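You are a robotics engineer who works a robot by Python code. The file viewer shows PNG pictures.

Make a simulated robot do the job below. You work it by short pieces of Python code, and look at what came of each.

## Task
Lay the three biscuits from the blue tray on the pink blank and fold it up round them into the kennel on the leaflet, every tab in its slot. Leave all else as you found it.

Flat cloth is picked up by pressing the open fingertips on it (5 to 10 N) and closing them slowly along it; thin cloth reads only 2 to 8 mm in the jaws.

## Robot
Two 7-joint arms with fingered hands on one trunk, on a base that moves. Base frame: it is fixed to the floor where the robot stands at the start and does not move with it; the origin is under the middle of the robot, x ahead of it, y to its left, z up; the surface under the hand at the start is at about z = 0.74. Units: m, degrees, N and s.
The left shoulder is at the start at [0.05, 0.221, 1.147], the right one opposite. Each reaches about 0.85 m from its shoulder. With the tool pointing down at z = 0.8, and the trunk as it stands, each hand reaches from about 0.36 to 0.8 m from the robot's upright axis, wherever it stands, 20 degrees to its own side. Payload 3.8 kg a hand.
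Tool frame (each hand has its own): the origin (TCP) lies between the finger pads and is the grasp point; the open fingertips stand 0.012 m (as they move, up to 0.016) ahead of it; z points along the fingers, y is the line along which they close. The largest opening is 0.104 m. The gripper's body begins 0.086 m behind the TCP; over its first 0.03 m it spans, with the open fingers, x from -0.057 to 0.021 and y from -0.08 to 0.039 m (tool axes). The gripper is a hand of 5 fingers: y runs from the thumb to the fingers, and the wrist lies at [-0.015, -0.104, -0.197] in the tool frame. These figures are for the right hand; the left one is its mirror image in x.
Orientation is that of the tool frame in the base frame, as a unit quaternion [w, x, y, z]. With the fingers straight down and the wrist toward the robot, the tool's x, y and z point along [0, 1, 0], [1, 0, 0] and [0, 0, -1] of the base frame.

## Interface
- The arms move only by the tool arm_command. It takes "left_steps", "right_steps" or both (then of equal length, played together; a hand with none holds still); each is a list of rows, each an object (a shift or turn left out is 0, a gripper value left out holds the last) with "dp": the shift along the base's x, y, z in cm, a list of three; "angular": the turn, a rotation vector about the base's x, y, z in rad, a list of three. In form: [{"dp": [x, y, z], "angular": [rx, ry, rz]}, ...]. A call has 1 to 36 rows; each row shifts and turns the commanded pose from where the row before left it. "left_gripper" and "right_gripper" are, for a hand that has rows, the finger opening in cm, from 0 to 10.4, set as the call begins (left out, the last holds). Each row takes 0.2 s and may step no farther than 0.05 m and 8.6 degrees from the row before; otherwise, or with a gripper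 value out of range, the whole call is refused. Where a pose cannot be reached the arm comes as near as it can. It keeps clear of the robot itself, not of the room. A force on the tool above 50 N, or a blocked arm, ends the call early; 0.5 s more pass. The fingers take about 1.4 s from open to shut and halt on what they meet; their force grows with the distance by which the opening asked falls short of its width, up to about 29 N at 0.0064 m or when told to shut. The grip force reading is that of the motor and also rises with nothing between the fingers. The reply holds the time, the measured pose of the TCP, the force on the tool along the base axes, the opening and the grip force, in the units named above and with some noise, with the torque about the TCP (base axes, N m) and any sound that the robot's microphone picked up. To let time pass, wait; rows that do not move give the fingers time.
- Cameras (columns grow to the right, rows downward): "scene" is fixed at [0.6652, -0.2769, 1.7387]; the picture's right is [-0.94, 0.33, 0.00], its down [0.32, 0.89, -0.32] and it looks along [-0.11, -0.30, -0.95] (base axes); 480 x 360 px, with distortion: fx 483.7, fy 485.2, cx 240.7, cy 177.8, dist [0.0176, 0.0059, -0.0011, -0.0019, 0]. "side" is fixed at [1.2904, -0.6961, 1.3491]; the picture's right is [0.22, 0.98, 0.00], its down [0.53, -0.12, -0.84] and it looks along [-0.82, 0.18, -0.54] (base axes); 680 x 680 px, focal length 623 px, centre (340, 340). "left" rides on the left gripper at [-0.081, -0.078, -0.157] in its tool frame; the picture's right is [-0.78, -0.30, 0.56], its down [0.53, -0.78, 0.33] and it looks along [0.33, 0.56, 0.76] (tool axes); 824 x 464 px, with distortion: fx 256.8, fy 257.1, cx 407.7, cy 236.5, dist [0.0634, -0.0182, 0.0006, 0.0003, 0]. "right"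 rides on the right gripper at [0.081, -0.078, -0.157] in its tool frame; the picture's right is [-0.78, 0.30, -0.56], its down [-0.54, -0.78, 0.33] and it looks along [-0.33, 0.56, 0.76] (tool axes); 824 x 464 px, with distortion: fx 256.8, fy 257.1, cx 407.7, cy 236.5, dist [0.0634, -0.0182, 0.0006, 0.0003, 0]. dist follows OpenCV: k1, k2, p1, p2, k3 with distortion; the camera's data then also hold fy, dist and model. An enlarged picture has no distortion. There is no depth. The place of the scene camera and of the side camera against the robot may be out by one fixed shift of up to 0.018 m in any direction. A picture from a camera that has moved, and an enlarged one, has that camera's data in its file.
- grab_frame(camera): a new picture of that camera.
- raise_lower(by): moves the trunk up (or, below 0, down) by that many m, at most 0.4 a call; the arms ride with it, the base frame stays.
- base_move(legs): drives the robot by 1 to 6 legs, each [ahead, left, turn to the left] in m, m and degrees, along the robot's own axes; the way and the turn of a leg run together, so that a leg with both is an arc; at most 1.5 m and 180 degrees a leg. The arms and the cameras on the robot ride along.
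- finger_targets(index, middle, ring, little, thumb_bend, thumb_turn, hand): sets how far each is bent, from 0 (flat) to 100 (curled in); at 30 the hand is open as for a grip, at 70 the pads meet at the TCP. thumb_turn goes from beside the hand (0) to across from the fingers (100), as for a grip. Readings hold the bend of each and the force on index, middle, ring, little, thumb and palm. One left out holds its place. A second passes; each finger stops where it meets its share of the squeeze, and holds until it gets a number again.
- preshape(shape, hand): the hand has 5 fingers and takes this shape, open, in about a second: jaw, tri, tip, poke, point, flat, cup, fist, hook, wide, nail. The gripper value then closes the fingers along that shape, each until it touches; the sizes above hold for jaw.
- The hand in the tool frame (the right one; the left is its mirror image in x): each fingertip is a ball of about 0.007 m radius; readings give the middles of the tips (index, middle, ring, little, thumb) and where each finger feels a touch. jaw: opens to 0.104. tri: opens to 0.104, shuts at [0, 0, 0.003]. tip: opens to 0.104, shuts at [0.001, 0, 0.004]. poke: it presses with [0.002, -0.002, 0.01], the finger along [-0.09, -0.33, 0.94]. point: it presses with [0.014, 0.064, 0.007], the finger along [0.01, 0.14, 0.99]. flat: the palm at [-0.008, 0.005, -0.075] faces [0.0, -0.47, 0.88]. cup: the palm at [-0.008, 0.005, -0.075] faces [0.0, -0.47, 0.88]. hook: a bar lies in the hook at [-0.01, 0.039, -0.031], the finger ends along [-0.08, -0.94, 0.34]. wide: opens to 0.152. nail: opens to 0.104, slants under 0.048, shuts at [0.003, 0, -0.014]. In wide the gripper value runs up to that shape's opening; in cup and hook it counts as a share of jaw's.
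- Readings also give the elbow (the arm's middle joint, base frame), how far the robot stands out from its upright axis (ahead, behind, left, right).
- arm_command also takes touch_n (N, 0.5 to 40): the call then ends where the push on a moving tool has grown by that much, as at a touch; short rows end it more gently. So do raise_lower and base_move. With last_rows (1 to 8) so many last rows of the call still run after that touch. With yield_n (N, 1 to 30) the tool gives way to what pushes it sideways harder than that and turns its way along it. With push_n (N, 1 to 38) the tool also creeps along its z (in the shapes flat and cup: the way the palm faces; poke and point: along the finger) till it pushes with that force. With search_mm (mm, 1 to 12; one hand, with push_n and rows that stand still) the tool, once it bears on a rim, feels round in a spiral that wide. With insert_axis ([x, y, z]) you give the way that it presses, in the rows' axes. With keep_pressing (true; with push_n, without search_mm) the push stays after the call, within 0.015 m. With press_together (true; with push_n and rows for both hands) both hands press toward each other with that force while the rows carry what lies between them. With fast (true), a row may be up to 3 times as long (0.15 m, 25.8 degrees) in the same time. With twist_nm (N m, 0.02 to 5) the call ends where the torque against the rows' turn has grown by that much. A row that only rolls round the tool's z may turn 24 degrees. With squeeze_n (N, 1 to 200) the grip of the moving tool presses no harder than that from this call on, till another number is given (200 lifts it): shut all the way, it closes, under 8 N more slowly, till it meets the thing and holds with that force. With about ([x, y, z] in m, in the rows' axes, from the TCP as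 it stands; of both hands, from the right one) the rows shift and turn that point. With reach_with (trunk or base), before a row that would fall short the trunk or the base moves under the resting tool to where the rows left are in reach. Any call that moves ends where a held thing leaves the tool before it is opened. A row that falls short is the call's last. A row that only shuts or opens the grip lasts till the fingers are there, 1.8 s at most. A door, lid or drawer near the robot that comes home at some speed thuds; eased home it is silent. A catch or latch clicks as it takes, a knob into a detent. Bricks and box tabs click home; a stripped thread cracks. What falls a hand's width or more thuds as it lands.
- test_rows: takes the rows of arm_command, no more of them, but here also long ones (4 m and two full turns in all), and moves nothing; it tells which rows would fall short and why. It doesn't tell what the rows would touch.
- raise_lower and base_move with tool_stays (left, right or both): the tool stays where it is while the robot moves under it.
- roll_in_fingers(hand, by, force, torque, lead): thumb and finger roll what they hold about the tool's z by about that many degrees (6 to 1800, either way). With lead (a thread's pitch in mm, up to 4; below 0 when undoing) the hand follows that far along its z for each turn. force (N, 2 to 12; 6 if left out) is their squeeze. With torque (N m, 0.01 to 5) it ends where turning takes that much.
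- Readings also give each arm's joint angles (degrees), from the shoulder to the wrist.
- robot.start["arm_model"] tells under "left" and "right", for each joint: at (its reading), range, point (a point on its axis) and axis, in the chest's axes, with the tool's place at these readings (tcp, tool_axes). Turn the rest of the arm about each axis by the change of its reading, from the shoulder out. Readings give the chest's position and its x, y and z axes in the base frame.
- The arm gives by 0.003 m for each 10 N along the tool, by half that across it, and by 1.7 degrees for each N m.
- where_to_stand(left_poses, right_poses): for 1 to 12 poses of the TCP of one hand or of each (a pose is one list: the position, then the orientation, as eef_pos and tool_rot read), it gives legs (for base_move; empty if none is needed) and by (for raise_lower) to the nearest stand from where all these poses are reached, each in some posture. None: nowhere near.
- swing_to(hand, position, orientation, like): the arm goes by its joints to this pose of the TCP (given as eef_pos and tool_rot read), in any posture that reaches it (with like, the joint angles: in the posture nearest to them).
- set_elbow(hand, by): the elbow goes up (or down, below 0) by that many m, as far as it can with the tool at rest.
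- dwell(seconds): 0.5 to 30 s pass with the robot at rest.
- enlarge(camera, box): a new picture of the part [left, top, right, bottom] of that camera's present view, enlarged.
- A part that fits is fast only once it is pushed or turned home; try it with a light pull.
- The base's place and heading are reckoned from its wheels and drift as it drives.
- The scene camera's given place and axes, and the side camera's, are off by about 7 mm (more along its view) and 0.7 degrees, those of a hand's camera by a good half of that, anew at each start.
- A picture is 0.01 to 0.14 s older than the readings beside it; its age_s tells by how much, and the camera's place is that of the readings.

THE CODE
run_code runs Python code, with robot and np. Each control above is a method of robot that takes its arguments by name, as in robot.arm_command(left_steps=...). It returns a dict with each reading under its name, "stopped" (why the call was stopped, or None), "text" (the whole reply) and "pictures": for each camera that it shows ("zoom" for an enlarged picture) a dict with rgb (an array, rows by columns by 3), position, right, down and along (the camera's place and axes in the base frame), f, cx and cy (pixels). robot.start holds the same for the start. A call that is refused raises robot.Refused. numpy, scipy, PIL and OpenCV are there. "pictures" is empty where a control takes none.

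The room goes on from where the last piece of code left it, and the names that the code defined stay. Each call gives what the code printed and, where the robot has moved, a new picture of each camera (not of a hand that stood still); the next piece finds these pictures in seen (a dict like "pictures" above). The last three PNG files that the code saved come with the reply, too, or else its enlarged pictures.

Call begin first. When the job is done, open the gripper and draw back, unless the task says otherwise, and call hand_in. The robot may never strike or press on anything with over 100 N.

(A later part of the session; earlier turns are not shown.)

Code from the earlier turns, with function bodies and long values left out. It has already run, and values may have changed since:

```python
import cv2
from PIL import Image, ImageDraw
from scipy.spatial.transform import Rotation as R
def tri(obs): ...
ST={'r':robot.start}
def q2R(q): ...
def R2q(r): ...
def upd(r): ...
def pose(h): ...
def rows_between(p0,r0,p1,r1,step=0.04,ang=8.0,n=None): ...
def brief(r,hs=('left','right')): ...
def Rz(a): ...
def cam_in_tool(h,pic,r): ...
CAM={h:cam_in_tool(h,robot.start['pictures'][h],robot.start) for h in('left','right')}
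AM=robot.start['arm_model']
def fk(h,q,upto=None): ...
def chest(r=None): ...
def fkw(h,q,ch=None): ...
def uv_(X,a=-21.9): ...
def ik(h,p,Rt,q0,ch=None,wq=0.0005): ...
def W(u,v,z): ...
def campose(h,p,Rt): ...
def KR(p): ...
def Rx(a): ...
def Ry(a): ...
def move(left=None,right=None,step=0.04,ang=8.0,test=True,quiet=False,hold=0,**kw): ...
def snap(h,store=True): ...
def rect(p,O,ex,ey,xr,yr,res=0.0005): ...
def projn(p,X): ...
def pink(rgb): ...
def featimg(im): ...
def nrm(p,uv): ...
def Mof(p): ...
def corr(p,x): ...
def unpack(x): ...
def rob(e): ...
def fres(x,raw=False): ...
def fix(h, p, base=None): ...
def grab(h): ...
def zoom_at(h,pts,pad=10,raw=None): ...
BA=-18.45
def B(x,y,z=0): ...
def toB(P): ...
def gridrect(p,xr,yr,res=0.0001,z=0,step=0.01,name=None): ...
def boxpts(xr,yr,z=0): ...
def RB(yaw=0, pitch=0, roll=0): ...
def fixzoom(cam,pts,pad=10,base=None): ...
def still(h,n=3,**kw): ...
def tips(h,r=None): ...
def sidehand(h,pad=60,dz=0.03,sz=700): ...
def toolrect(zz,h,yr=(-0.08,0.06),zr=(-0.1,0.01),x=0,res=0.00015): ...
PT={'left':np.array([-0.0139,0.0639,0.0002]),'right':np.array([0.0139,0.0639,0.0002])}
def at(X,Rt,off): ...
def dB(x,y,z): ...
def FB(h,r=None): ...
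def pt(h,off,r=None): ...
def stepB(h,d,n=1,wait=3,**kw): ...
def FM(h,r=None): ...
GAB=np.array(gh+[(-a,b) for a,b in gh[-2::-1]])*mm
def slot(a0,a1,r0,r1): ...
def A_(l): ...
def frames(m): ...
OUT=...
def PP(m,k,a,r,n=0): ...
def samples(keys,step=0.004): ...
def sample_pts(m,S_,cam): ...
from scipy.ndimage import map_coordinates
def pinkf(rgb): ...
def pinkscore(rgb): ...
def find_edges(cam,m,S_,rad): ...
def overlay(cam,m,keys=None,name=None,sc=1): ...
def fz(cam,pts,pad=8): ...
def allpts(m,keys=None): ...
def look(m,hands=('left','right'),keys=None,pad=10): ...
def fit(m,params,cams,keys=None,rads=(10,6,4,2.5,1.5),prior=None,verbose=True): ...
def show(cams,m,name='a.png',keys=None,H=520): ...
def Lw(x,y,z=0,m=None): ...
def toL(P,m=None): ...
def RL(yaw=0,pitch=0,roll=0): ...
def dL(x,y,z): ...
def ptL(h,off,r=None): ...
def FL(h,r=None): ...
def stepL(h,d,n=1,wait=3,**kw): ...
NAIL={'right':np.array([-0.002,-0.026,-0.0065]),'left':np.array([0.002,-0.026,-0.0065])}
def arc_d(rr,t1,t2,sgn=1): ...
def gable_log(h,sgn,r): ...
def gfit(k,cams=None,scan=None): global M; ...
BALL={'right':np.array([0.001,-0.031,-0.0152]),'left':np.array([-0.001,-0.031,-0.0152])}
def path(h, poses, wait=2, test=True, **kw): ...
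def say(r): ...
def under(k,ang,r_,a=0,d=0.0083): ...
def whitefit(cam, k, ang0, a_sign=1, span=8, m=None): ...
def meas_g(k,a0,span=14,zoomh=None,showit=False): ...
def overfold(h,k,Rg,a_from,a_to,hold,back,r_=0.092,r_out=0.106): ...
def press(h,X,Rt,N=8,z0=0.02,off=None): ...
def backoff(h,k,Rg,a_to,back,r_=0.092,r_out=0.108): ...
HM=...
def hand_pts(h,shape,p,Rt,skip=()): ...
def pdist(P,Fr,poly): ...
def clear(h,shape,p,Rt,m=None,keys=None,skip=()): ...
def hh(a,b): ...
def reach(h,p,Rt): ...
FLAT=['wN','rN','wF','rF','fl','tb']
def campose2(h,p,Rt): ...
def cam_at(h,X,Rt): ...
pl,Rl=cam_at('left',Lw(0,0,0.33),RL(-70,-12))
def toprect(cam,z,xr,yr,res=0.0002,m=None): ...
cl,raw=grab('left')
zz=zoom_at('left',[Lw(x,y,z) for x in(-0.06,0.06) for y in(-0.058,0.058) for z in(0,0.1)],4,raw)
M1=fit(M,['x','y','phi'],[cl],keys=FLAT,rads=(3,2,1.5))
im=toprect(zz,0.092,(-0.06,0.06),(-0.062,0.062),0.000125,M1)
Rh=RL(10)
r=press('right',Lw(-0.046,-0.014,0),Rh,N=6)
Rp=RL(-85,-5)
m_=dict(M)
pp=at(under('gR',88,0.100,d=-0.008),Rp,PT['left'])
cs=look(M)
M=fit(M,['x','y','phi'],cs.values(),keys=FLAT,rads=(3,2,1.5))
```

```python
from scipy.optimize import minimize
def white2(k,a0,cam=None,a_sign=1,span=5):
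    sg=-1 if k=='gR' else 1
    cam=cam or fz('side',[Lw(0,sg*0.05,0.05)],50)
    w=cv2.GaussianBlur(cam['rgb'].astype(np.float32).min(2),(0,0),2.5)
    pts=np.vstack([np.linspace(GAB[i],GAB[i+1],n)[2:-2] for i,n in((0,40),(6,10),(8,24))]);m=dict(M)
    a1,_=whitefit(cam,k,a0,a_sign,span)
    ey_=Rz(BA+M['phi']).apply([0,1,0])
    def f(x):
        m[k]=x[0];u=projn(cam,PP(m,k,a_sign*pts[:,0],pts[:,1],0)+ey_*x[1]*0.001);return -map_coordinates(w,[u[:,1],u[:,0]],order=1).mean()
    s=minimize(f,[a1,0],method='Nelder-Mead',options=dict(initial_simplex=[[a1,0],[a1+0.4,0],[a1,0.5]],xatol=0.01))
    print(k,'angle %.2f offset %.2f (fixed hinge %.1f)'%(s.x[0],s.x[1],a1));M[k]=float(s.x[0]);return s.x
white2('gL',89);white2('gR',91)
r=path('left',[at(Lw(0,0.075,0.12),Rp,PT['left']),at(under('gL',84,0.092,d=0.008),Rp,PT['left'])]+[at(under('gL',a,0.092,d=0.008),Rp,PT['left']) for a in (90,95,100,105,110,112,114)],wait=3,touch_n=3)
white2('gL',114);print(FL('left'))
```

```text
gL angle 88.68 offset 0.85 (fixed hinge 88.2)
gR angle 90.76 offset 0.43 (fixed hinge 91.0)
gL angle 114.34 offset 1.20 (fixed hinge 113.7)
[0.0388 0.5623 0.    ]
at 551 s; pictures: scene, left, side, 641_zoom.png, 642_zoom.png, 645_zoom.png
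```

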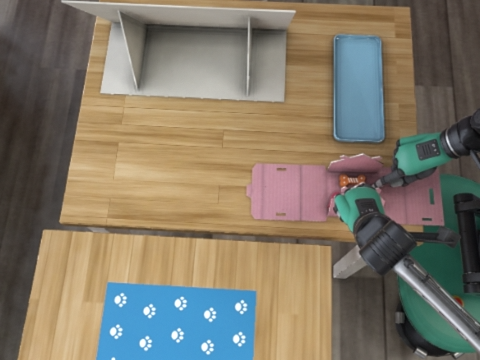

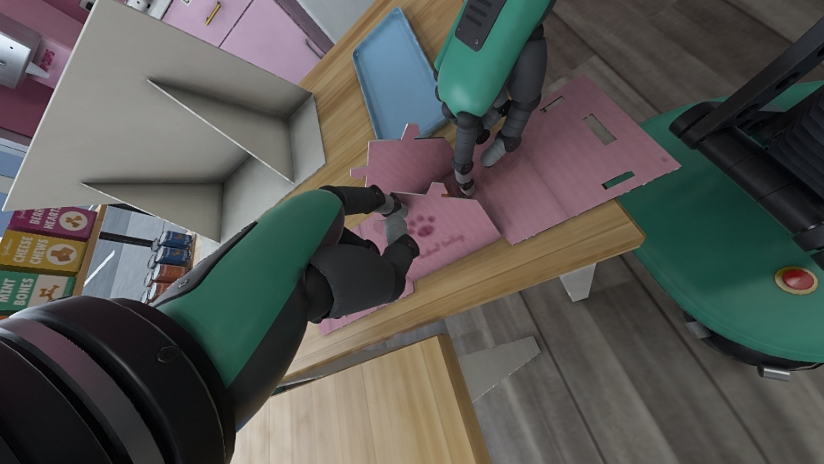

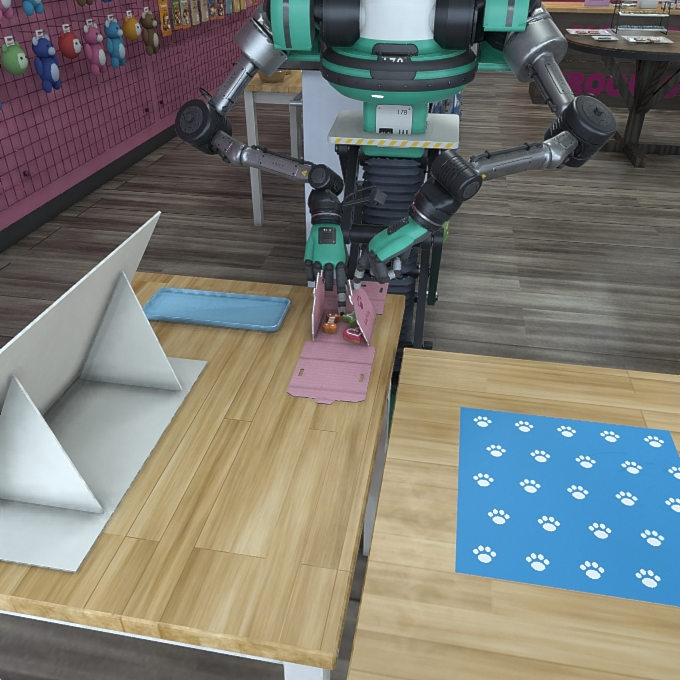

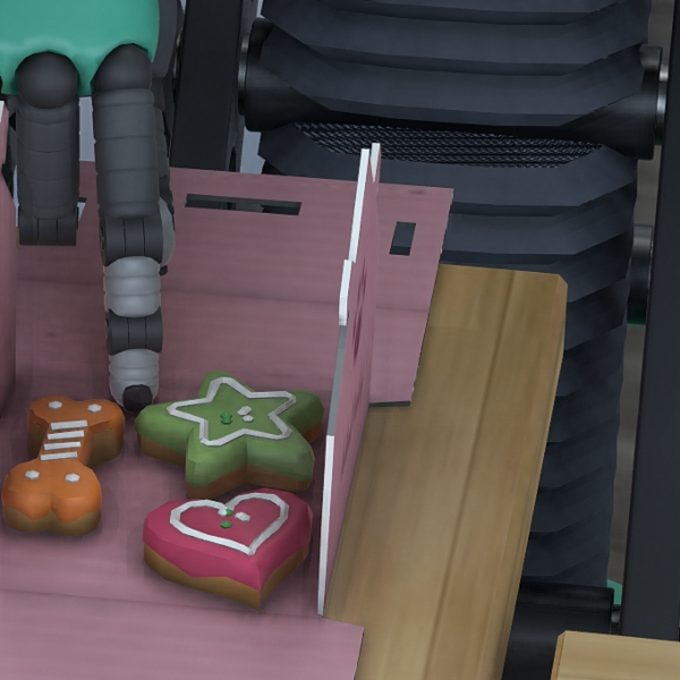

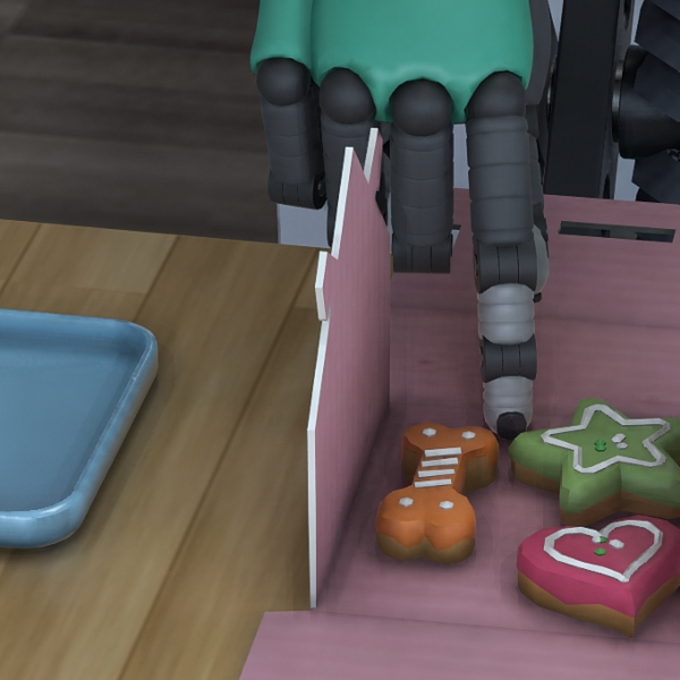

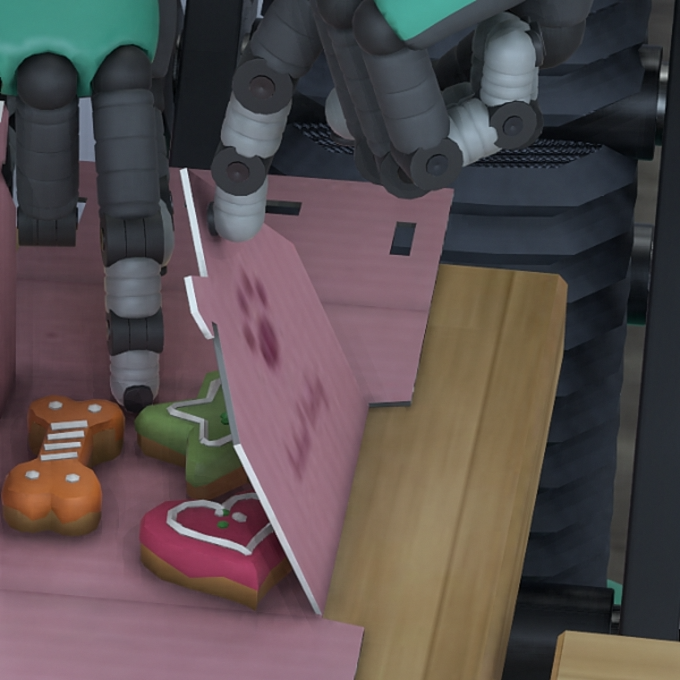

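```python
d=under('gL',115.3,0.092)-under('gL',114,0.092)
r=upd(robot.arm_command(left_steps=[{'dp':[float(a) for a in d*50]}]*2+[{'dp':[0,0,0]}]*2));white2('gL',115.5)
r=upd(robot.dwell(seconds=6))
r=path('left',[at(under('gL',a,0.092,d=0.008),Rp,PT['left']) for a in (112,108,104,100,97,94,92,90,88,86,83)],wait=3)
white2('gL',90);white2('gR',91)
Image.new('RGB',(8,8)).save('z.png')
```

```text
gL angle 115.84 offset 1.18 (fixed hinge 115.2)
gL angle 90.85 offset 0.89 (fixed hinge 90.3)
gR angle 90.76 offset 0.43 (fixed hinge 91.0)
at 561 s; pictures: scene, right, left, side, z.png
```

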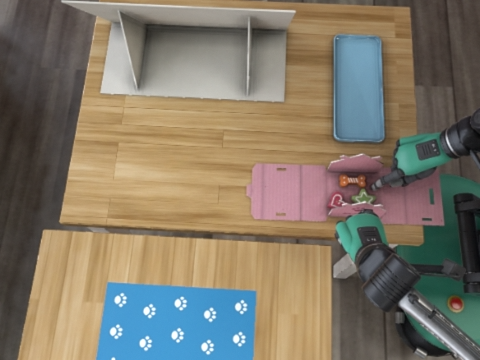

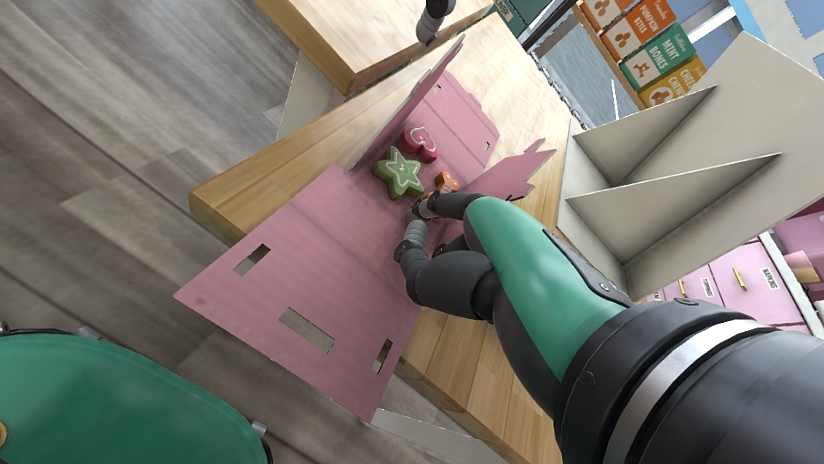

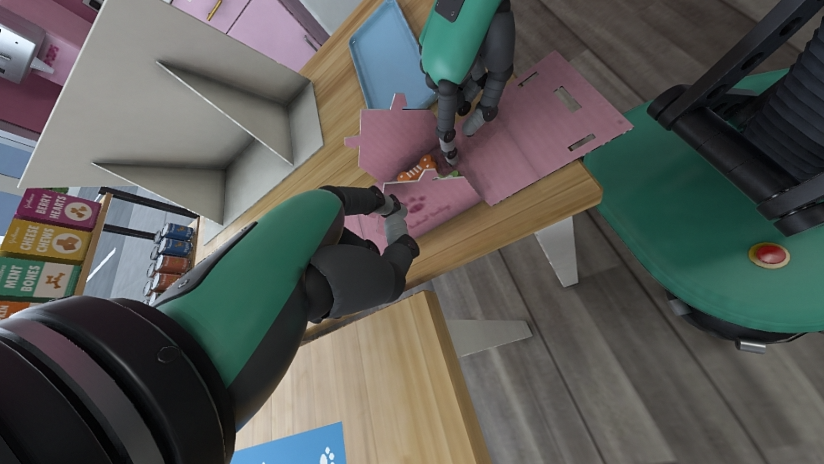

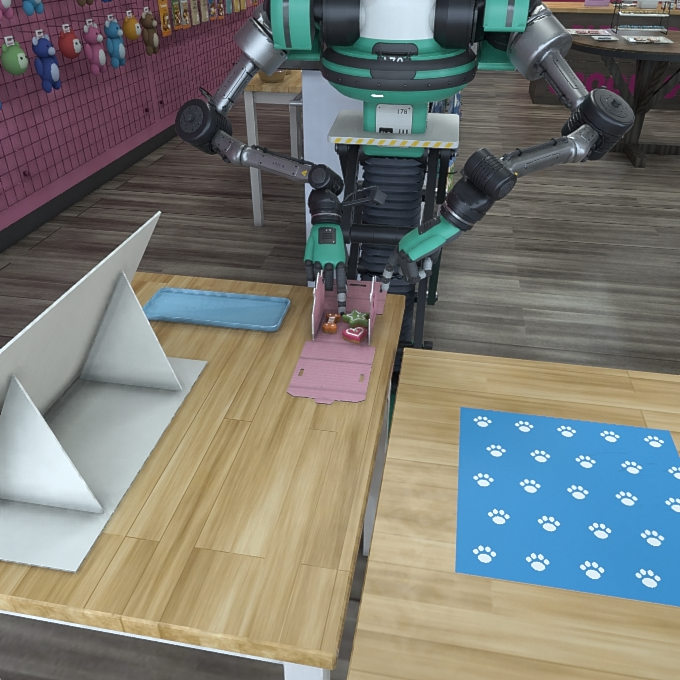

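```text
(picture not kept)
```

```python
Rp2=RL(-85,0)
def inner(k,ang,r_=0.099): return under(k,ang,r_,d=-0.0095)
r=path('left',[at(Lw(0,0.075,0.135),Rp2,PT['left']),at(Lw(0,-0.025,0.135),Rp2,PT['left']),at(inner('gR',96),Rp2,PT['left'])],wait=2,_step=0.015)
for a in (90.5,89.5,88.5):
    r=path('left',[at(inner('gR',93),Rp2,PT['left']),at(inner('gR',a),Rp2,PT['left'])],wait=3,_step=0.002)
    print('pushed',a,end=' ');white2('gR',90)
    r=path('left',[at(inner('gR',95),Rp2,PT['left'])],wait=3,_step=0.002)
    print('  free',end=' ');x=white2('gR',90)
    if x[0]<90.3: break
Image.new('RGB',(8,8)).save('z.png')
```

```text
pushed 90.5 gR angle 90.70 offset 0.46 (fixed hinge 91.0)
  free gR angle 90.72 offset 0.46 (fixed hinge 91.0)
pushed 89.5 gR angle 90.62 offset 0.45 (fixed hinge 90.9)
  free gR angle 90.64 offset 0.44 (fixed hinge 90.9)
pushed 88.5 gR angle 89.33 offset 0.44 (fixed hinge 89.6)
  free gR angle 89.35 offset 0.43 (fixed hinge 89.6)
at 575 s; pictures: scene, left, side, z.png
```

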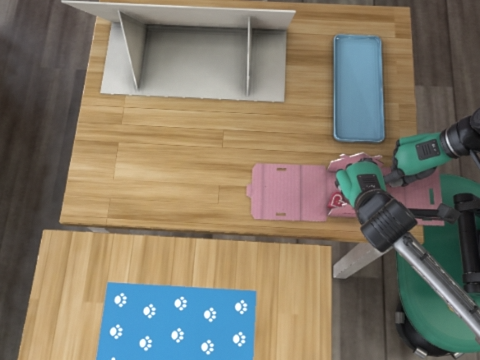

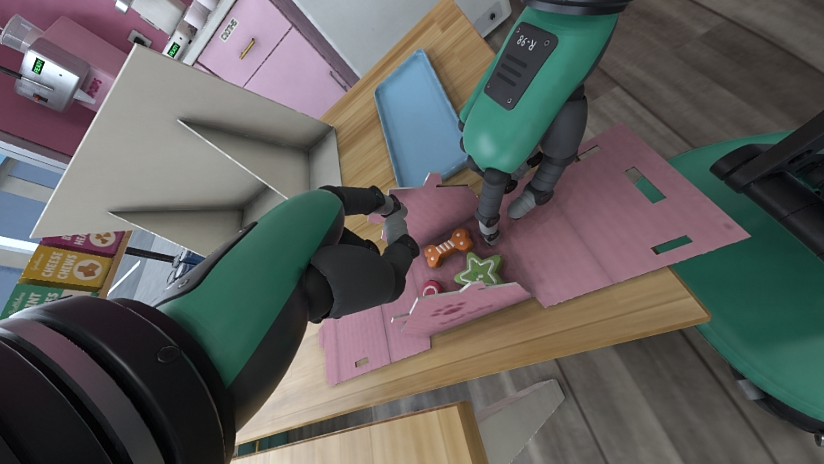

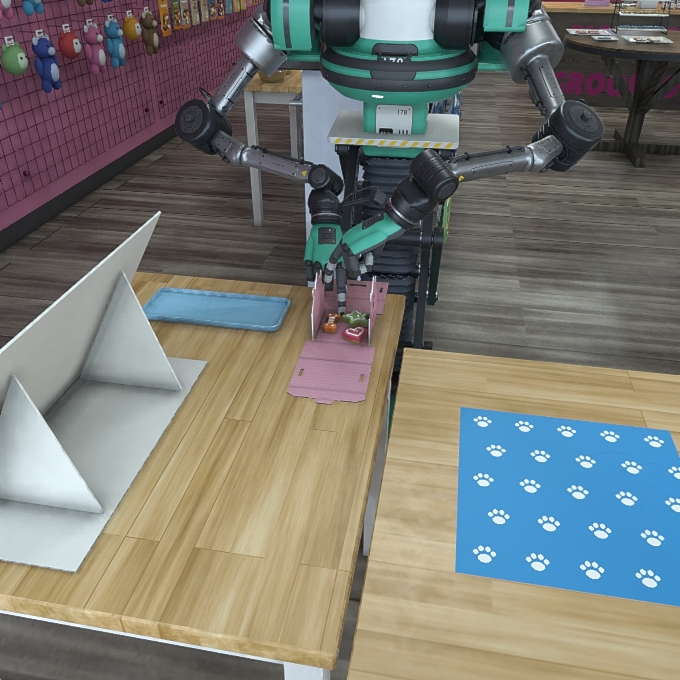

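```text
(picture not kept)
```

```python
print(M)
r=ST['r']
print([k for k in r.keys()])
print(PT,BALL,NAIL)
print(pose('left'),pose('right'))
```

```text
{'x': -0.1211337893134001, 'y': -0.003994408226024184, 'phi': -2.806689704307039, 'gR': 89.34790892382125, 'gL': 90.84953278524314, 'wN': 0, 'rN': 0, 'wF': 0, 'rF': 0, 'fl': 0, 'tb': 0, 'z': -0.0003, 'tx': 0.0, 'ty': 0.0}
['stopped', 'text', 'time', 'left_eef_pos', 'left_tool_rot', 'left_force', 'left_mean force', 'left_ft_torque', 'left_grip_width', 'left_grasp_force', 'left_shape', 'left_bend', 'left_finger forces', 'left_fingertips', 'left_joint angles', 'left_elbow', 'right_eef_pos', 'right_tool_rot', 'right_force', 'right_mean force', 'right_still pressing with', 'right_ft_torque', 'right_grip_width', 'right_grasp_force', 'right_shape', 'right_bend', 'right_finger forces', 'right_fingertips', 'right_touch', 'right_joint angles', 'right_elbow', "left joints allow a turn about the tool's z of", 'trunk travel left (down, up)', 'robot x, y, heading', 'stands out', 'chest position', 'chest axes', 'pictures']
{'left': array([-0.0139,  0.0639,  0.0002]), 'right': array([0.0139, 0.0639, 0.0002])} {'right': array([ 0.001 , -0.031 , -0.0152]), 'left': array([-0.001 , -0.031 , -0.0152])} {'right': array([-0.002 , -0.026 , -0.0065]), 'left': array([ 0.002 , -0.026 , -0.0065])}
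(array([ 0.3708, -0.4529,  0.8392]), Rotation.from_matrix(array([[ 0.9608, -0.2773,  0.002 ],
                            [-0.2773, -0.9608, -0.0003],
                            [ 0.002 , -0.0003, -1.    ]]))) (array([ 0.2391, -0.4777,  0.7468]), Rotation.from_matrix(array([[ 0.1984,  0.98  ,  0.0169],
                            [ 0.9801, -0.1984, -0.0017],
                            [ 0.0017,  0.0169, -0.9999]])))
at 575 s; pictures: none, as the robot has not moved
```

```python
from PIL import Image
a=robot.grab_frame(camera='side')['pictures']['side']['rgb']; Image.fromarray(a).save('a.png')
a=robot.grab_frame(camera='scene')['pictures']['scene']['rgb']; Image.fromarray(a).resize((960,720)).save('b.png')
print(OUT); print(FLAT if 'FLAT' in globals() else None)
```

```text
{'gR': [array([[ 0.0537,  0.    ],
       [ 0.0537,  0.055 ],
       [ 0.031 ,  0.0776],
       [ 0.0334,  0.08  ],
       [ 0.0363,  0.0768],
       [ 0.038 ,  0.0783],
       [ 0.042 ,  0.0895],
       [ 0.0353,  0.0963],
       [ 0.0215,  0.087 ],
       [ 0.    ,  0.1083],
       [-0.0215,  0.087 ],
       [-0.0353,  0.0963],
       [-0.042 ,  0.0895],
       [-0.038 ,  0.0783],
       [-0.0363,  0.0768],
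       [-0.0334,  0.08  ],
       [-0.031 ,  0.0776],
       [-0.0537,  0.055 ],
       [-0.0537,  0.    ]])], 'gL': [array([[ 0.0537,  0.    ],
       [ 0.0537,  0.055 ],
       [ 0.031 ,  0.0776],
       [ 0.0334,  0.08  ],
       [ 0.0363,  0.0768],
       [ 0.038 ,  0.0783],
       [ 0.042 ,  0.0895],
       [ 0.0353,  0.0963],
       [ 0.0215,  0.087 ],
       [ 0.    ,  0.1083],
       [-0.0215,  0.087 ],
       [-0.0353,  0.0963],
       [-0.042 ,  0.0895],
       [-0.038 ,  0.0783],
       [-0.0363,  0.0768],
       [-0.0334,  0.08  ],
       [-0.031 ,  0.0776],
       [-0.0537,  0.055 ],
       [-0.0537,  0.    ]])], 'wN': [array([[0.05 , 0.   ],
       [0.062, 0.003],
       [0.062, 0.055]]), array([[-0.062,  0.055],
       [-0.062,  0.003],
       [-0.05 ,  0.   ]])], 'wF': [array([[0.05 , 0.   ],
       [0.062, 0.003],
       [0.062, 0.055]]), array([[-0.062,  0.055],
       [-0.062,  0.003],
       [-0.05 ,  0.   ]])], 'rN': [array([[ 0.062 ,  0.    ],
       [ 0.062 ,  0.0765],
       [-0.062 ,  0.0765],
       [-0.062 ,  0.    ]]), array([[0.047 , 0.0317],
       [0.047 , 0.0527],
       [0.053 , 0.0527],
       [0.053 , 0.0317],
       [0.047 , 0.0317]]), array([[-0.053 ,  0.0317],
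       [-0.053 ,  0.0527],
       [-0.047 ,  0.0527],
       [-0.047 ,  0.0317],
       [-0.053 ,  0.0317]]), array([[-0.0175,  0.0516],
       [-0.0175,  0.0602],
       [ 0.0175,  0.0602],
       [ 0.0175,  0.0516],
       [-0.0175,  0.0516]])], 'rF': [array([[0.062, 0.   ],
       [0.062, 0.08 ]]), array([[-0.062,  0.08 ],
       [-0.062,  0.   ]]), array([[0.047 , 0.0317],
       [0.047 , 0.0527],
       [0.053 , 0.0527],
       [0.053 , 0.0317],
       [0.047 , 0.0317]]), array([[-0.053 ,  0.0317],
       [-0.053 ,  0.0527],
       [-0.047 ,  0.0527],
       [-0.047 ,  0.0317],
       [-0.053 ,  0.0317]])], 'fl': [array([[0.062 , 0.    ],
       [0.062 , 0.0168],
       [0.05  , 0.0247],
       [0.0157, 0.0247]]), array([[-0.0157,  0.0247],
       [-0.05  ,  0.0247],
       [-0.062 ,  0.0168],
       [-0.062 ,  0.    ]])], 'tb': [array([[ 0.0157,  0.    ],
       [ 0.012 ,  0.011 ],
       [-0.012 ,  0.011 ],
       [-0.0157,  0.    ]])]}
['wN', 'rN', 'wF', 'rF', 'fl', 'tb']
at 575 s; pictures: a.png, b.png
```

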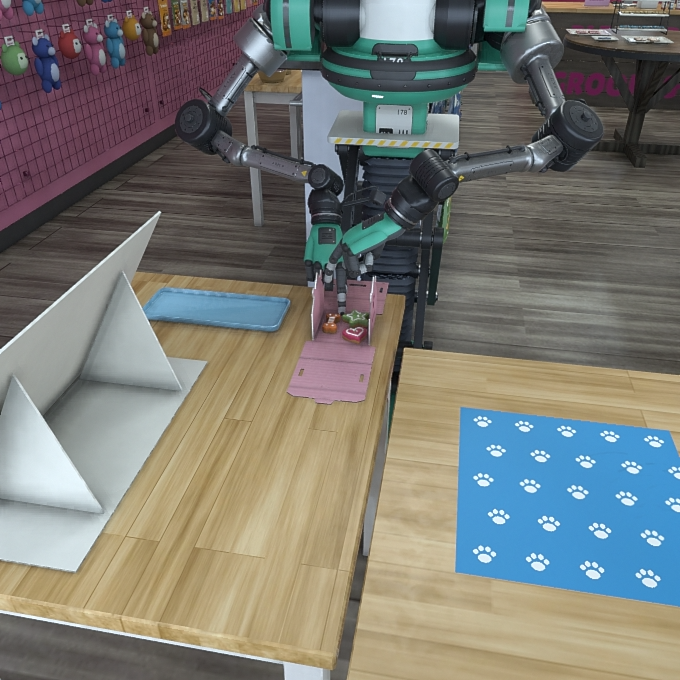

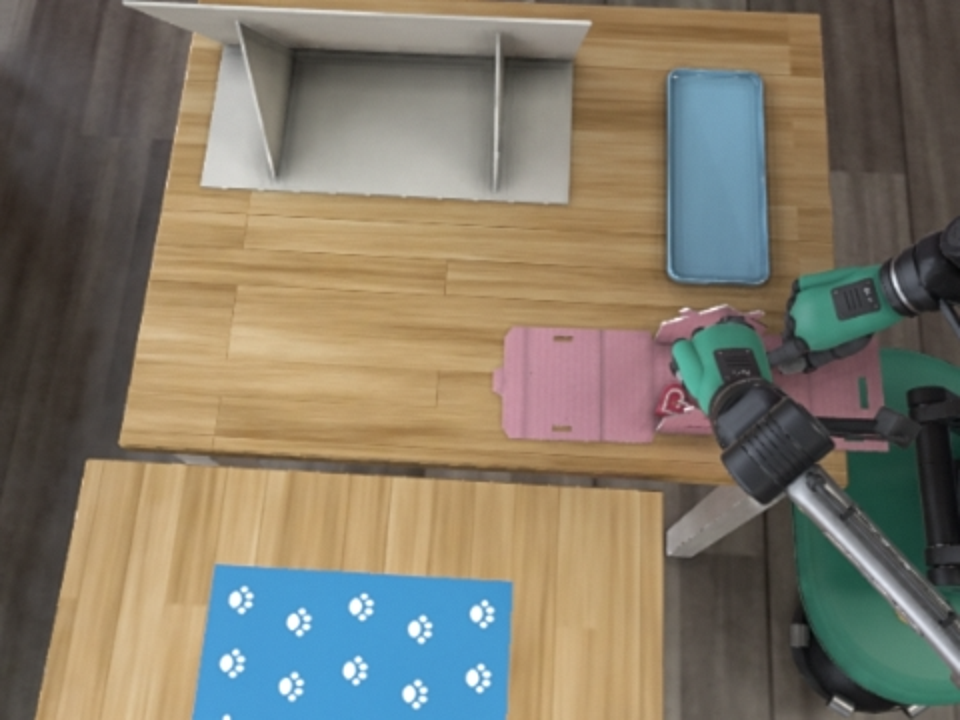

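```python
print(HM)
print(toL(tips('left')[0])*1000, toL(tips('right')[0])*1000)
pr,Rr_=pose('right')
for yaw in (-85,-60,-100,-40):
  for pit in (0,10,-10):
    Rt=RL(yaw,pit)
    p,_=at(inner('gL',89.3),Rt,PT['left'])
    print(yaw,pit,clear('left','point',p,Rt,keys=['gL','gR']),hh(('left','point',p,Rt),('right','point',pr,Rr_)),reach('left',p,Rt))
print(toL(inner('gL',89.3))*1000)
```

```text
{'point': [((-10, 30, -82), (-10, 20, -32), 9.5), ((-10, 20, -32), (-9, -6, -37), 8.5), ((-9, -6, -37), (-9, -8, -57), 8), ((-28, 26, -86), (-28, 18, -36), 9.5), ((-28, 18, -36), (-26, -8, -42), 8.5), ((-26, -8, -42), (-25, -10, -62), 8), ((-47, 18, -88), (-46, 12, -46), 9.5), ((-46, 12, -46), (-40, -9, -50), 8.5), ((-40, -9, -50), (-37, -10, -67), 8), ((10, 22, -88), (-1.0, -45, -125), 15), ((-10, 22, -88), (-11.0, -45, -125), 15), ((-28, 22, -88), (-20.0, -45, -125), 15), ((-44, 22, -88), (-28.0, -45, -125), 15), ((-15, -50, -128), (-15, -75, -160), 38), ((-15, -85, -172), (-15, -104, -197), 42), ((15, -85, -165), (81, -80, -165), 10), ((81, -80, -165), (81, -80, -165), 24), ((12, 28, -83), (13, 53, -42), 9.5), ((13, 53, -42), (14, 61, -17), 8.5), ((14, 61, -17), (14, 63.5, 0), 7.5), ((10, -35, -88), (16, -14, -54), 17), ((16, -14, -54), (19, 8, -34), 10), ((19, 8, -34), (18.7, 31, -27), 8)], 'wedge': [((-10, 30, -82), (-10, 20, -32), 9.5), ((-10, 20, -32), (-9, -6, -37), 8.5), ((-9, -6, -37), (-9, -8, -57), 8), ((-28, 26, -86), (-28, 18, -36), 9.5), ((-28, 18, -36), (-26, -8, -42), 8.5), ((-26, -8, -42), (-25, -10, -62), 8), ((-47, 18, -88), (-46, 12, -46), 9.5), ((-46, 12, -46), (-40, -9, -50), 8.5), ((-40, -9, -50), (-37, -10, -67), 8), ((10, 22, -88), (-1.0, -45, -125), 15), ((-10, 22, -88), (-11.0, -45, -125), 15), ((-28, 22, -88), (-20.0, -45, -125), 15), ((-44, 22, -88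), (-28.0, -45, -125), 15), ((-15, -50, -128), (-15, -75, -160), 38), ((-15, -85, -172), (-15, -104, -197), 42), ((15, -85, -165), (81, -80, -165), 10), ((81, -80, -165), (81, -80, -165), 24), ((10, 28, -83), (8, 19, -36), 9.5), ((8, 19, -36), (6, -7, -39), 8.5), ((6, -7, -39), (5, -11, -53), 8), ((4, -33, -88), (2, -42, -62), 16), ((2, -45, -55), (1, -55, -23), 9.5), ((1, -55, -23), (1, -31, -15.2), 7.7)]}
[  1.7051 -30.9333  97.3574] [-45.5929 -13.9148   5.7835]
-85 0 {'gL': (-3.3, 19), 'gR': (84.7, 19), 'table': (93.0, 19)} (77.9, 19, 17) 0.489
-85 10 {'gL': (-5.2, 19), 'gR': (84.8, 19), 'table': (92.9, 19)} (77.9, 19, 17) 0.497
-85 -10 {'gL': (-2.0, 19), 'gR': (83.7, 18), 'table': (93.1, 19)} (77.9, 19, 17) 0.488
-60 0 {'gL': (-2.9, 19), 'gR': (84.6, 19), 'table': (93.0, 19)} (77.8, 19, 17) 0.423
-60 10 {'gL': (-4.2, 19), 'gR': (84.7, 19), 'table': (92.9, 19)} (77.7, 19, 17) 0.421
-60 -10 {'gL': (-1.9, 19), 'gR': (83.6, 18), 'table': (93.1, 19)} (77.8, 19, 17) 0.436
-100 0 {'gL': (-3.3, 19), 'gR': (84.7, 19), 'table': (93.0, 19)} (78.0, 19, 17) 0.531
-100 10 {'gL': (-5.2, 19), 'gR': (84.8, 19), 'table': (92.9, 19)} (78.0, 19, 17) 0.545
-100 -10 {'gL': (-2.1, 19), 'gR': (83.7, 18), 'table': (93.1, 19)} (78.0, 19, 17) 0.522
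-40 0 {'gL': (-2.5, 19), 'gR': (84.5, 19), 'table': (93.0, 19)} (71.2, 16, 16) 0.383
-40 10 {'gL': (-3.1, 19), 'gR': (84.5, 19), 'table': (92.9, 19)} (54.2, 16, 16) 0.375
-40 -10 {'gL': (-1.8, 19), 'gR': (83.6, 18), 'table': (93.1, 19)} (77.7, 19, 17) 0.403
[-0.     41.7102 97.8087]
at 575 s; pictures: none, as the robot has not moved
```

```python
Rq=RL(-85,-12)
r=path('left',[at(Lw(0,-0.01,0.105),RL(-85,-5),PT['left']),at(inner('gL',97),Rq,PT['left'])],wait=3)
print(toL(tips('left')[0])*1000, toL(inner('gL',97))*1000)
def nudge(h,k,a,Rq,back=96):
    r=path(h,[at(inner(k,a+2.5),Rq,PT[h])],wait=1,_step=0.004)
    r=path(h,[at(inner(k,a),Rq,PT[h])],wait=4,_step=0.001)
    print('tip',toL(tips(h)[0])*1000,'want',toL(inner(k,a))*1000,r[h+'_finger forces'])
    r=path(h,[at(inner(k,back),Rq,PT[h])],wait=2,_step=0.003)
    return white2(k,90)
nudge('left','gL',89.6,Rq)
```

```text
[-2.0995 29.6233 96.7834] [ 0.     28.5057 95.8043]
tip [ 0.677  43.4004 97.1057] want [ 0.     41.1914 97.7639] [0.1, 0.0, 0.0, 0.0, 0.0, 0.0]
gL angle 89.65 offset 0.82 (fixed hinge 89.2)
at 582 s; pictures: scene, left, side, 686_zoom.png
```

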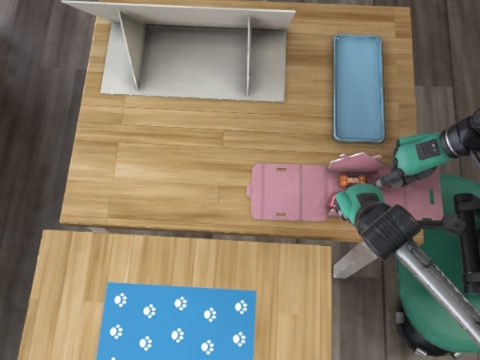

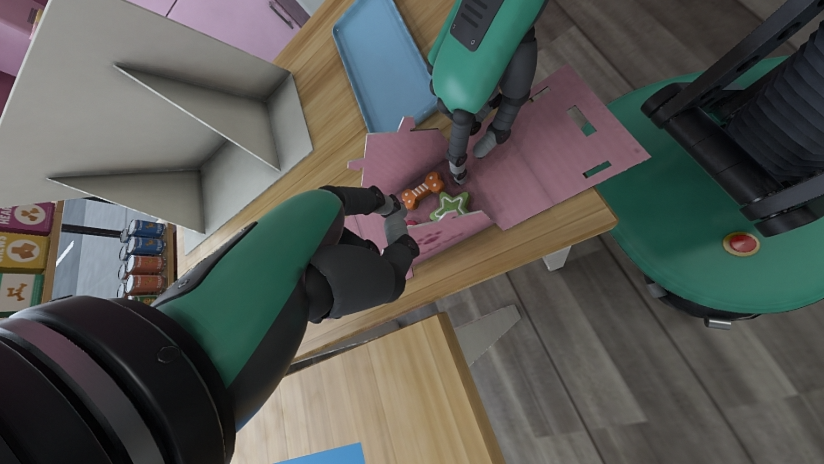

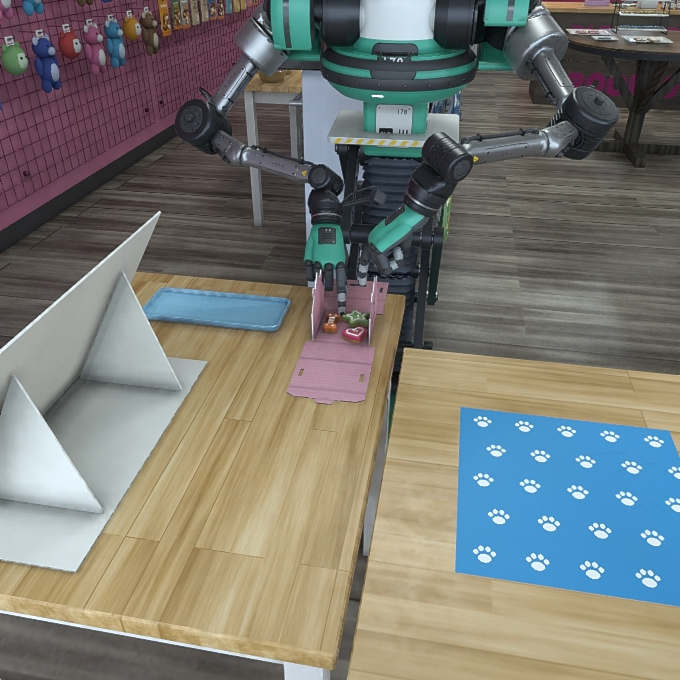

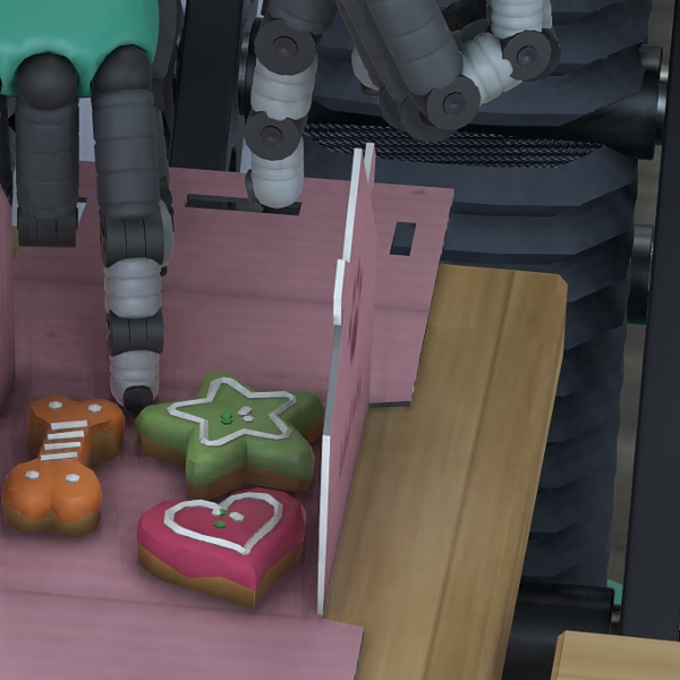

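```python
Xh=Lw(0.041,-0.016,0.0065)
m45=dict(M,wN=90,rN=48)
res=[]
for yaw in (-80,-90,-100,-110,-120,-135):
  for pit in (0,-10,-20,-28,-35):
    for roll in (-20,-10,0,10,20):
      Rt=RL(yaw,pit,roll);p,_=at(Xh,Rt,PT['left'])
      c=clear('left','point',p,Rt,m=m45,keys=['gL','gR','rN'])
      mn=min(c[k][0] for k in('gL','gR','rN'))
      res.append((mn,yaw,pit,roll,c['gL'],c['gR'],c['rN'],reach('left',p,Rt),np.round(Rz(-BA-M['phi']).apply(Rt.apply([0.01,0.14,0.99])),2)))
res.sort(key=lambda x:-x[0])
for x in res[:40]: print(x)
```

```text
(24.8, -135, 0, -10, (27.8, 21), (24.8, 18), (63.7, 17), 0.73, array([-0.21,  0.02, -0.98]))
(22.5, -135, -10, 0, (22.5, 21), (24.8, 18), (44.4, 9), 0.674, array([ 0.03,  0.02, -1.  ]))
(21.8, -135, 0, 0, (21.8, 21), (25.9, 19), (55.8, 17), 0.699, array([-0.09, -0.11, -0.99]))
(21.5, -135, 0, -20, (33.8, 21), (21.5, 17), (71.0, 17), 0.761, array([-0.33,  0.13, -0.93]))
(20.8, -135, -10, -10, (28.4, 21), (20.8, 17), (54.7, 17), 0.706, array([-0.09,  0.14, -0.99]))
(19.9, -120, -10, -20, (21.5, 21), (19.9, 17), (64.4, 17), 0.714, array([-0.27,  0.19, -0.94]))
(19.1, -120, 0, -20, (19.1, 21), (24.4, 18), (70.4, 17), 0.731, array([-0.36,  0.04, -0.93]))
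(18.2, -135, -20, 0, (25.3, 21), (18.2, 0), (32.4, 9), 0.651, array([ 0.15,  0.14, -0.98]))
(17.8, -135, -20, 10, (17.8, 20), (21.7, 11), (21.7, 9), 0.62, array([ 0.27,  0.01, -0.96]))
(16.6, -120, -20, -10, (21.9, 21), (16.6, 17), (44.8, 9), 0.666, array([-0.04,  0.26, -0.97]))
(16.0, -135, -10, -20, (34.3, 21), (16.0, 17), (63.6, 17), 0.738, array([-0.22,  0.25, -0.94]))
(15.9, -135, 0, 10, (15.9, 21), (26.0, 19), (45.6, 9), 0.671, array([ 0.03, -0.23, -0.97]))
(15.9, -135, -10, 10, (15.9, 21), (25.9, 19), (33.7, 9), 0.644, array([ 0.15, -0.11, -0.98]))
(15.8, -110, -20, -20, (20.2, 21), (15.8, 17), (59.2, 9), 0.686, array([-0.25,  0.29, -0.93]))
(15.8, -120, -10, -10, (15.8, 21), (23.0, 17), (53.2, 9), 0.68, array([-0.12,  0.11, -0.99]))
(15.5, -135, -20, -10, (30.9, 21), (15.5, 17), (43.8, 9), 0.684, array([ 0.03,  0.26, -0.97]))
(13.7, -80, -35, -20, (13.9, 20), (13.7, 17), (32.8, 20), 0.651, array([-0.4 ,  0.36, -0.85]))
(13.6, -120, -20, -20, (26.2, 21), (13.6, 17), (58.3, 17), 0.701, array([-0.19,  0.33, -0.93]))
(13.3, -120, 0, -10, (13.3, 21), (25.8, 18), (60.9, 17), 0.698, array([-0.21, -0.04, -0.98]))
(12.9, -110, -10, -20, (12.9, 21), (22.6, 17), (64.0, 17), 0.695, array([-0.3 ,  0.14, -0.94]))
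(12.8, -120, -20, 0, (12.8, 20), (20.0, 17), (31.1, 9), 0.632, array([ 0.11,  0.17, -0.98]))
(12.7, -100, -28, -20, (16.4, 20), (12.7, 17), (47.2, 20), 0.67, array([-0.27,  0.37, -0.89]))
(12.6, -110, -20, -10, (12.6, 20), (17.6, 17), (44.6, 9), 0.652, array([-0.08,  0.25, -0.97]))
(12.4, -120, -28, 0, (15.8, 20), (12.4, 0), (24.3, 9), 0.624, array([ 0.18,  0.29, -0.94]))
(12.0, -110, -28, -10, (17.1, 20), (12.0, 17), (40.0, 9), 0.649, array([-0.04,  0.37, -0.93]))
(11.7, -100, -20, -20, (11.7, 20), (18.3, 17), (51.1, 20), 0.669, array([-0.29,  0.24, -0.93]))
(11.3, -120, -28, -10, (24.4, 20), (11.3, 17), (38.1, 9), 0.658, array([ 0.03,  0.37, -0.93]))
(10.8, -80, -35, -10, (15.2, 20), (10.8, 17), (23.8, 20), 0.626, array([-0.24,  0.41, -0.88]))
(10.6, -100, -28, -10, (10.6, 20), (13.0, 17), (37.8, 20), 0.638, array([-0.1 ,  0.36, -0.93]))
(10.5, -90, -35, -20, (18.3, 20), (10.5, 17), (38.9, 20), 0.663, array([-0.33,  0.42, -0.85]))
(10.5, -135, -20, -20, (36.4, 21), (10.5, 17), (55.3, 17), 0.718, array([-0.1 ,  0.37, -0.93]))
(10.4, -110, -28, -20, (24.5, 20), (10.4, 17), (53.8, 20), 0.683, array([-0.2 ,  0.41, -0.89]))
(10.3, -135, -28, 10, (17.1, 20), (10.3, 11), (12.2, 9), 0.604, array([ 0.36,  0.11, -0.93]))
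(9.9, -110, -28, 0, (9.9, 20), (14.2, 17), (25.3, 9), 0.615, array([ 0.13,  0.32, -0.94]))
(9.5, -110, 0, -20, (9.5, 21), (25.5, 18), (68.8, 17), 0.708, array([-0.36, -0.02, -0.93]))
(9.5, -135, -28, -10, (35.0, 21), (9.5, 17), (34.3, 9), 0.669, array([ 0.12,  0.35, -0.93]))
(9.4, -120, -10, 0, (9.4, 21), (24.7, 18), (39.7, 9), 0.646, array([ 0.03,  0.02, -1.  ]))
(9.0, -90, -28, -20, (9.0, 20), (15.3, 17), (40.0, 20), 0.656, array([-0.33,  0.31, -0.89]))
(8.8, -90, -35, -10, (16.9, 20), (8.8, 17), (29.5, 20), 0.635, array([-0.16,  0.45, -0.88]))
(8.5, -135, -20, 20, (8.5, 20), (24.0, 12), (12.3, 9), 0.593, array([ 0.38, -0.11, -0.92]))
at 582 s; pictures: none, as the robot has not moved
```

```python
def RF(h,az,dip,roll):
    # finger (tool z) points to azimuth az in L, dipping by dip; roll=0: tool y level (forward for a right hand pointing left), roll>0: tool y turns down
    a,d=np.radians([az,dip]);z=np.array([np.cos(d)*np.cos(a),np.cos(d)*np.sin(a),-np.sin(d)])
    s=1 if h=='right' else -1
    y0=s*np.array([np.sin(a),-np.cos(a),0]);dn=np.cross(z,y0);dn*=-np.sign(dn[2])
    y=np.cos(np.radians(roll))*y0+np.sin(np.radians(roll))*dn;x=np.cross(y,z)
    return Rz(BA+M['phi'])*R.from_matrix(np.array([x,y,z]).T)
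def tclear(h,shape,p,Rt,skip=()):
    P,Rad,I=hand_pts(h,shape,p,Rt,skip);Q=np.array([toB(q) for q in P])
    def box(lo,hi):
        d=np.linalg.norm(np.maximum(np.maximum(np.array(lo)-Q,Q-np.array(hi)),0),axis=1)-Rad;return round(float(d.min())*1000,1)
    return dict(table=box([-0.272,-0.6,-0.04],[0.5,0.085,0]),t2=box([-0.07,0.1,-0.04],[0.6,0.7,0]),tray=box([-0.207,-0.40,0],[-0.09,-0.118,0.013]),leaf=box([0.015,-0.45,0],[0.5,-0.22,0.27]))
c,A=chest();print('robot axis L',toL([-0.0751,-0.2735,0.74]),'shoulders',[toL(c+A@np.array(AM[h]['point'][1])).round(3) for h in('left','right')]);print(AM['right']['range'],AM['left']['range'])
def tipN(w,rf,a=-0.05,s=0.064,d=0.0083):
    m=dict(M,wN=w,rN=rf);return PP(m,'rN',a,s,-d),m
Rh=RL(-120,-20,0);ph,_=at(Xh,Rh,PT['left'])
q0=ST['r']['right_joint angles'];rng=np.array(AM['right']['range'])
for az in (60,75,90):
  for dip in (5,15,25):
    for roll in (0,25,50,75):
      Rt=RF('right',az,dip,roll);q=q0;mm=[];cl=[];er=[];rc=[]
      for w,rf in((0,0),(45,0),(90,0),(90,45)):
        X,m=tipN(w,rf);p,_=at(X,Rt,PT['right']);q,e1,e2=ik('right',p,Rt,q);mm.append(np.minimum(q-rng[:,0],rng[:,1]-q).min());er.append(e1*1000+e2)
        c1=clear('right','point',p,Rt,m=m,keys=['rN','wN','gR'],skip=(19,));t=tclear('right','point',p,Rt)
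        cl.append((min(c1[k][0] for k in('rN','wN','gR')),min(t.values()),hh(('right','point',p,Rt),('left','point',ph,Rh))[0]));rc.append(reach('right',p,Rt))
      print(az,dip,roll,'margin',np.round(mm),'err',round(max(er),1),'clr',np.min(cl,0),min(rc))
```

```text
robot axis L [-0.472   0.0384 -0.002 ] shoulders [array([-0.442,  0.259,  0.47 ]), array([-0.44 , -0.183,  0.47 ])]
[[-66.0, 170.0], [-23.0, 147.0], [-147.0, 147.0], [2.0, 144.0], [-164.0, 164.0], [-115.0, 115.0], [-172.0, 172.0]] [[-66.0, 170.0], [-23.0, 147.0], [-147.0, 147.0], [2.0, 144.0], [-164.0, 164.0], [-115.0, 115.0], [-172.0, 172.0]]
60 5 0 margin [36. 27. 30. 38.] err 0.0 clr [-2.7 18.3 53.9] 0.39
60 5 25 margin [24. 16. 16. 23.] err 0.0 clr [-3.8 18.2 53.8] 0.325
60 5 50 margin [19.  7.  7. 16.] err 0.0 clr [-4.6 18.1 53.7] 0.283
60 5 75 margin [16.  3.  8. 17.] err 0.0 clr [-4.9 18.  53.7] 0.263
60 15 0 margin [1. 1. 1. 6.] err 22.4 clr [-5.6 18.3 53.8] 0.358
60 15 25 margin [18. 13. 11. 18.] err 0.0 clr [-6.8 18.2 53.8] 0.302
60 15 50 margin [18.  3.  5. 14.] err 0.0 clr [-7.6 18.1 53.7] 0.263
60 15 75 margin [12.  1.  7. 17.] err 3.0 clr [-7.7 17.9 53.6] 0.252
60 25 0 margin [ 1.  1. 16. 24.] err 10.7 clr [-8.6 18.3 53.8] 0.329
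60 25 25 margin [ 1.  8.  7. 15.] err 0.0 clr [-9.3 18.2 53.7] 0.286
60 25 50 margin [15.  1.  5. 14.] err 1.4 clr [-8.5 18.  53.6] 0.254
60 25 75 margin [11.  1. 10. 20.] err 0.9 clr [-8.  17.9 53.5] 0.255
75 5 0 margin [46. 36. 32. 41.] err 0.0 clr [-1.8 18.3 53.9] 0.399
75 5 25 margin [35. 19. 18. 26.] err 0.0 clr [-2.8 18.2 53.9] 0.336
75 5 50 margin [24.  9. 11. 20.] err 0.0 clr [-3.5 18.1 53.7] 0.293
75 5 75 margin [20.  7. 14. 24.] err 0.0 clr [-3.8 17.9 53.6] 0.286
75 15 0 margin [38. 28. 25. 33.] err 0.0 clr [-4.5 18.3 53.9] 0.368
75 15 25 margin [26. 13. 12. 21.] err 0.0 clr [-5.5 18.2 53.8] 0.31
75 15 50 margin [18.  4.  7. 17.] err 0.0 clr [-6.1 18.1 53.7] 0.268
75 15 75 margin [15.  4. 12. 23.] err 0.0 clr [-6.1 17.9 53.6] 0.269
75 25 0 margin [29. 20. 18. 27.] err 0.0 clr [-7.  18.3 53.9] 0.338
75 25 25 margin [22.  7.  8. 17.] err 0.0 clr [-7.6 18.2 53.8] 0.286
75 25 50 margin [14.  1.  6. 15.] err 2.4 clr [-7.5 18.1 53.6] 0.253
75 25 75 margin [12.  3. 12. 23.] err 0.0 clr [-7.2 17.9 53.5] 0.263
90 5 0 margin [61. 40. 39. 48.] err 0.0 clr [-1.1 18.3 53.9] 0.425
90 5 25 margin [41. 24. 24. 34.] err 0.0 clr [-2.1 18.2 53.9] 0.361
90 5 50 margin [28. 14. 18. 28.] err 0.0 clr [-2.8 18.1 53.7] 0.318
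90 5 75 margin [25. 14. 23. 34.] err 0.0 clr [-3.2 17.9 53.6] 0.319
90 15 0 margin [51. 32. 32. 41.] err 0.0 clr [-3.6 18.3 53.9] 0.395
90 15 25 margin [33. 16. 18. 27.] err 0.0 clr [-4.5 18.2 53.8] 0.329
90 15 50 margin [21.  8. 14. 24.] err 0.0 clr [-5.2 18.1 53.7] 0.289
90 15 75 margin [19.  9. 19. 30.] err 0.0 clr [-5.5 17.9 53.6] 0.296
90 25 0 margin [42. 24. 25. 34.] err 0.0 clr [-5.8 18.3 53.9] 0.364
90 25 25 margin [26. 10. 13. 22.] err 0.0 clr [-6.5 18.2 53.8] 0.3
90 25 50 margin [16.  3. 10. 20.] err 0.0 clr [-6.7 18.1 53.7] 0.267
90 25 75 margin [15.  6. 17. 28.] err 0.0 clr [-6.7 17.9 53.5] 0.281
at 582 s; pictures: none, as the robot has not moved
```

```python
r=path('left',[at(Lw(0,0.025,0.14),Rq,PT['left'])],wait=0)
r=path('left',[at(Lw(0.06,0.06,0.17),RL(-100,-15),PT['left'])],wait=0,_step=0.02)
r=stepL('right',[0,0,0.005],n=5,wait=1)
r=stepL('right',[0,0,0.02],n=4,wait=0)
print(toL(tips('right')[0])*1000)
p,Rt=pose('right')
r=path('right',[at(Lw(-0.07,-0.01,0.06),Rt,PT['right']),at(Lw(-0.09,-0.01,0.13),Rt,PT['right'])],wait=1,_step=0.02)
brief(r)
Rn=RF('right',92,2,5)
tgt=at(Lw(-0.175,-0.10,0.10),Rn,PT['right'])
p,Rt=pose('right')
rows=rows_between(p,Rt,*tgt,step=0.03,ang=6);print(len(rows));print(robot.test_rows(right_steps=rows)['text'][:600])
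```

```text
[-48.3456 -13.7216  26.2228]
t=589.4 stopped=None
 left: p=[0.4709, -0.3997, 0.9304] q=[-0.128, 0.955, -0.265, 0.035] F=[-0.2, 0.2, -0.3] w=0.0002 ff=[0.0, 0.0, 0.0, 0.1, 0.0, 0.0] J=[72.7, 20.2, -62.4, 63.2, 82.3, -87.4, -62.8]
 right: p=[0.1977, -0.459, 0.8715] q=[0.0, 0.774, 0.634, -0.001] F=[-0.1, 0.0, 0.8] w=0.0002 ff=[0.0, 0.0, 0.0, 0.0, 0.0, 0.0] J=[26.9, 47.5, -62.4, 141.7, 8.4, -87.5, 64.2]
  >> right joints allow a turn about the tool's z of: [30.0, -260.0]
15
right hand would fall short: row 2, 3 (row 2: joint 4 at its end (1 is at the shoulder); short by 0.005 m and 3.0 degrees; another posture of the arm reaches the last pose; with reach_with the robot looks for a place from which the rows are in reach)
right fingertips at the last pose, as now bent (base frame): [[0.149, -0.51, 0.842], [0.063, -0.541, 0.827], [0.057, -0.544, 0.812], [0.054, -0.549, 0.8], [0.11, -0.524, 0.85]]
at 589 s; pictures: scene, right, left, side
```

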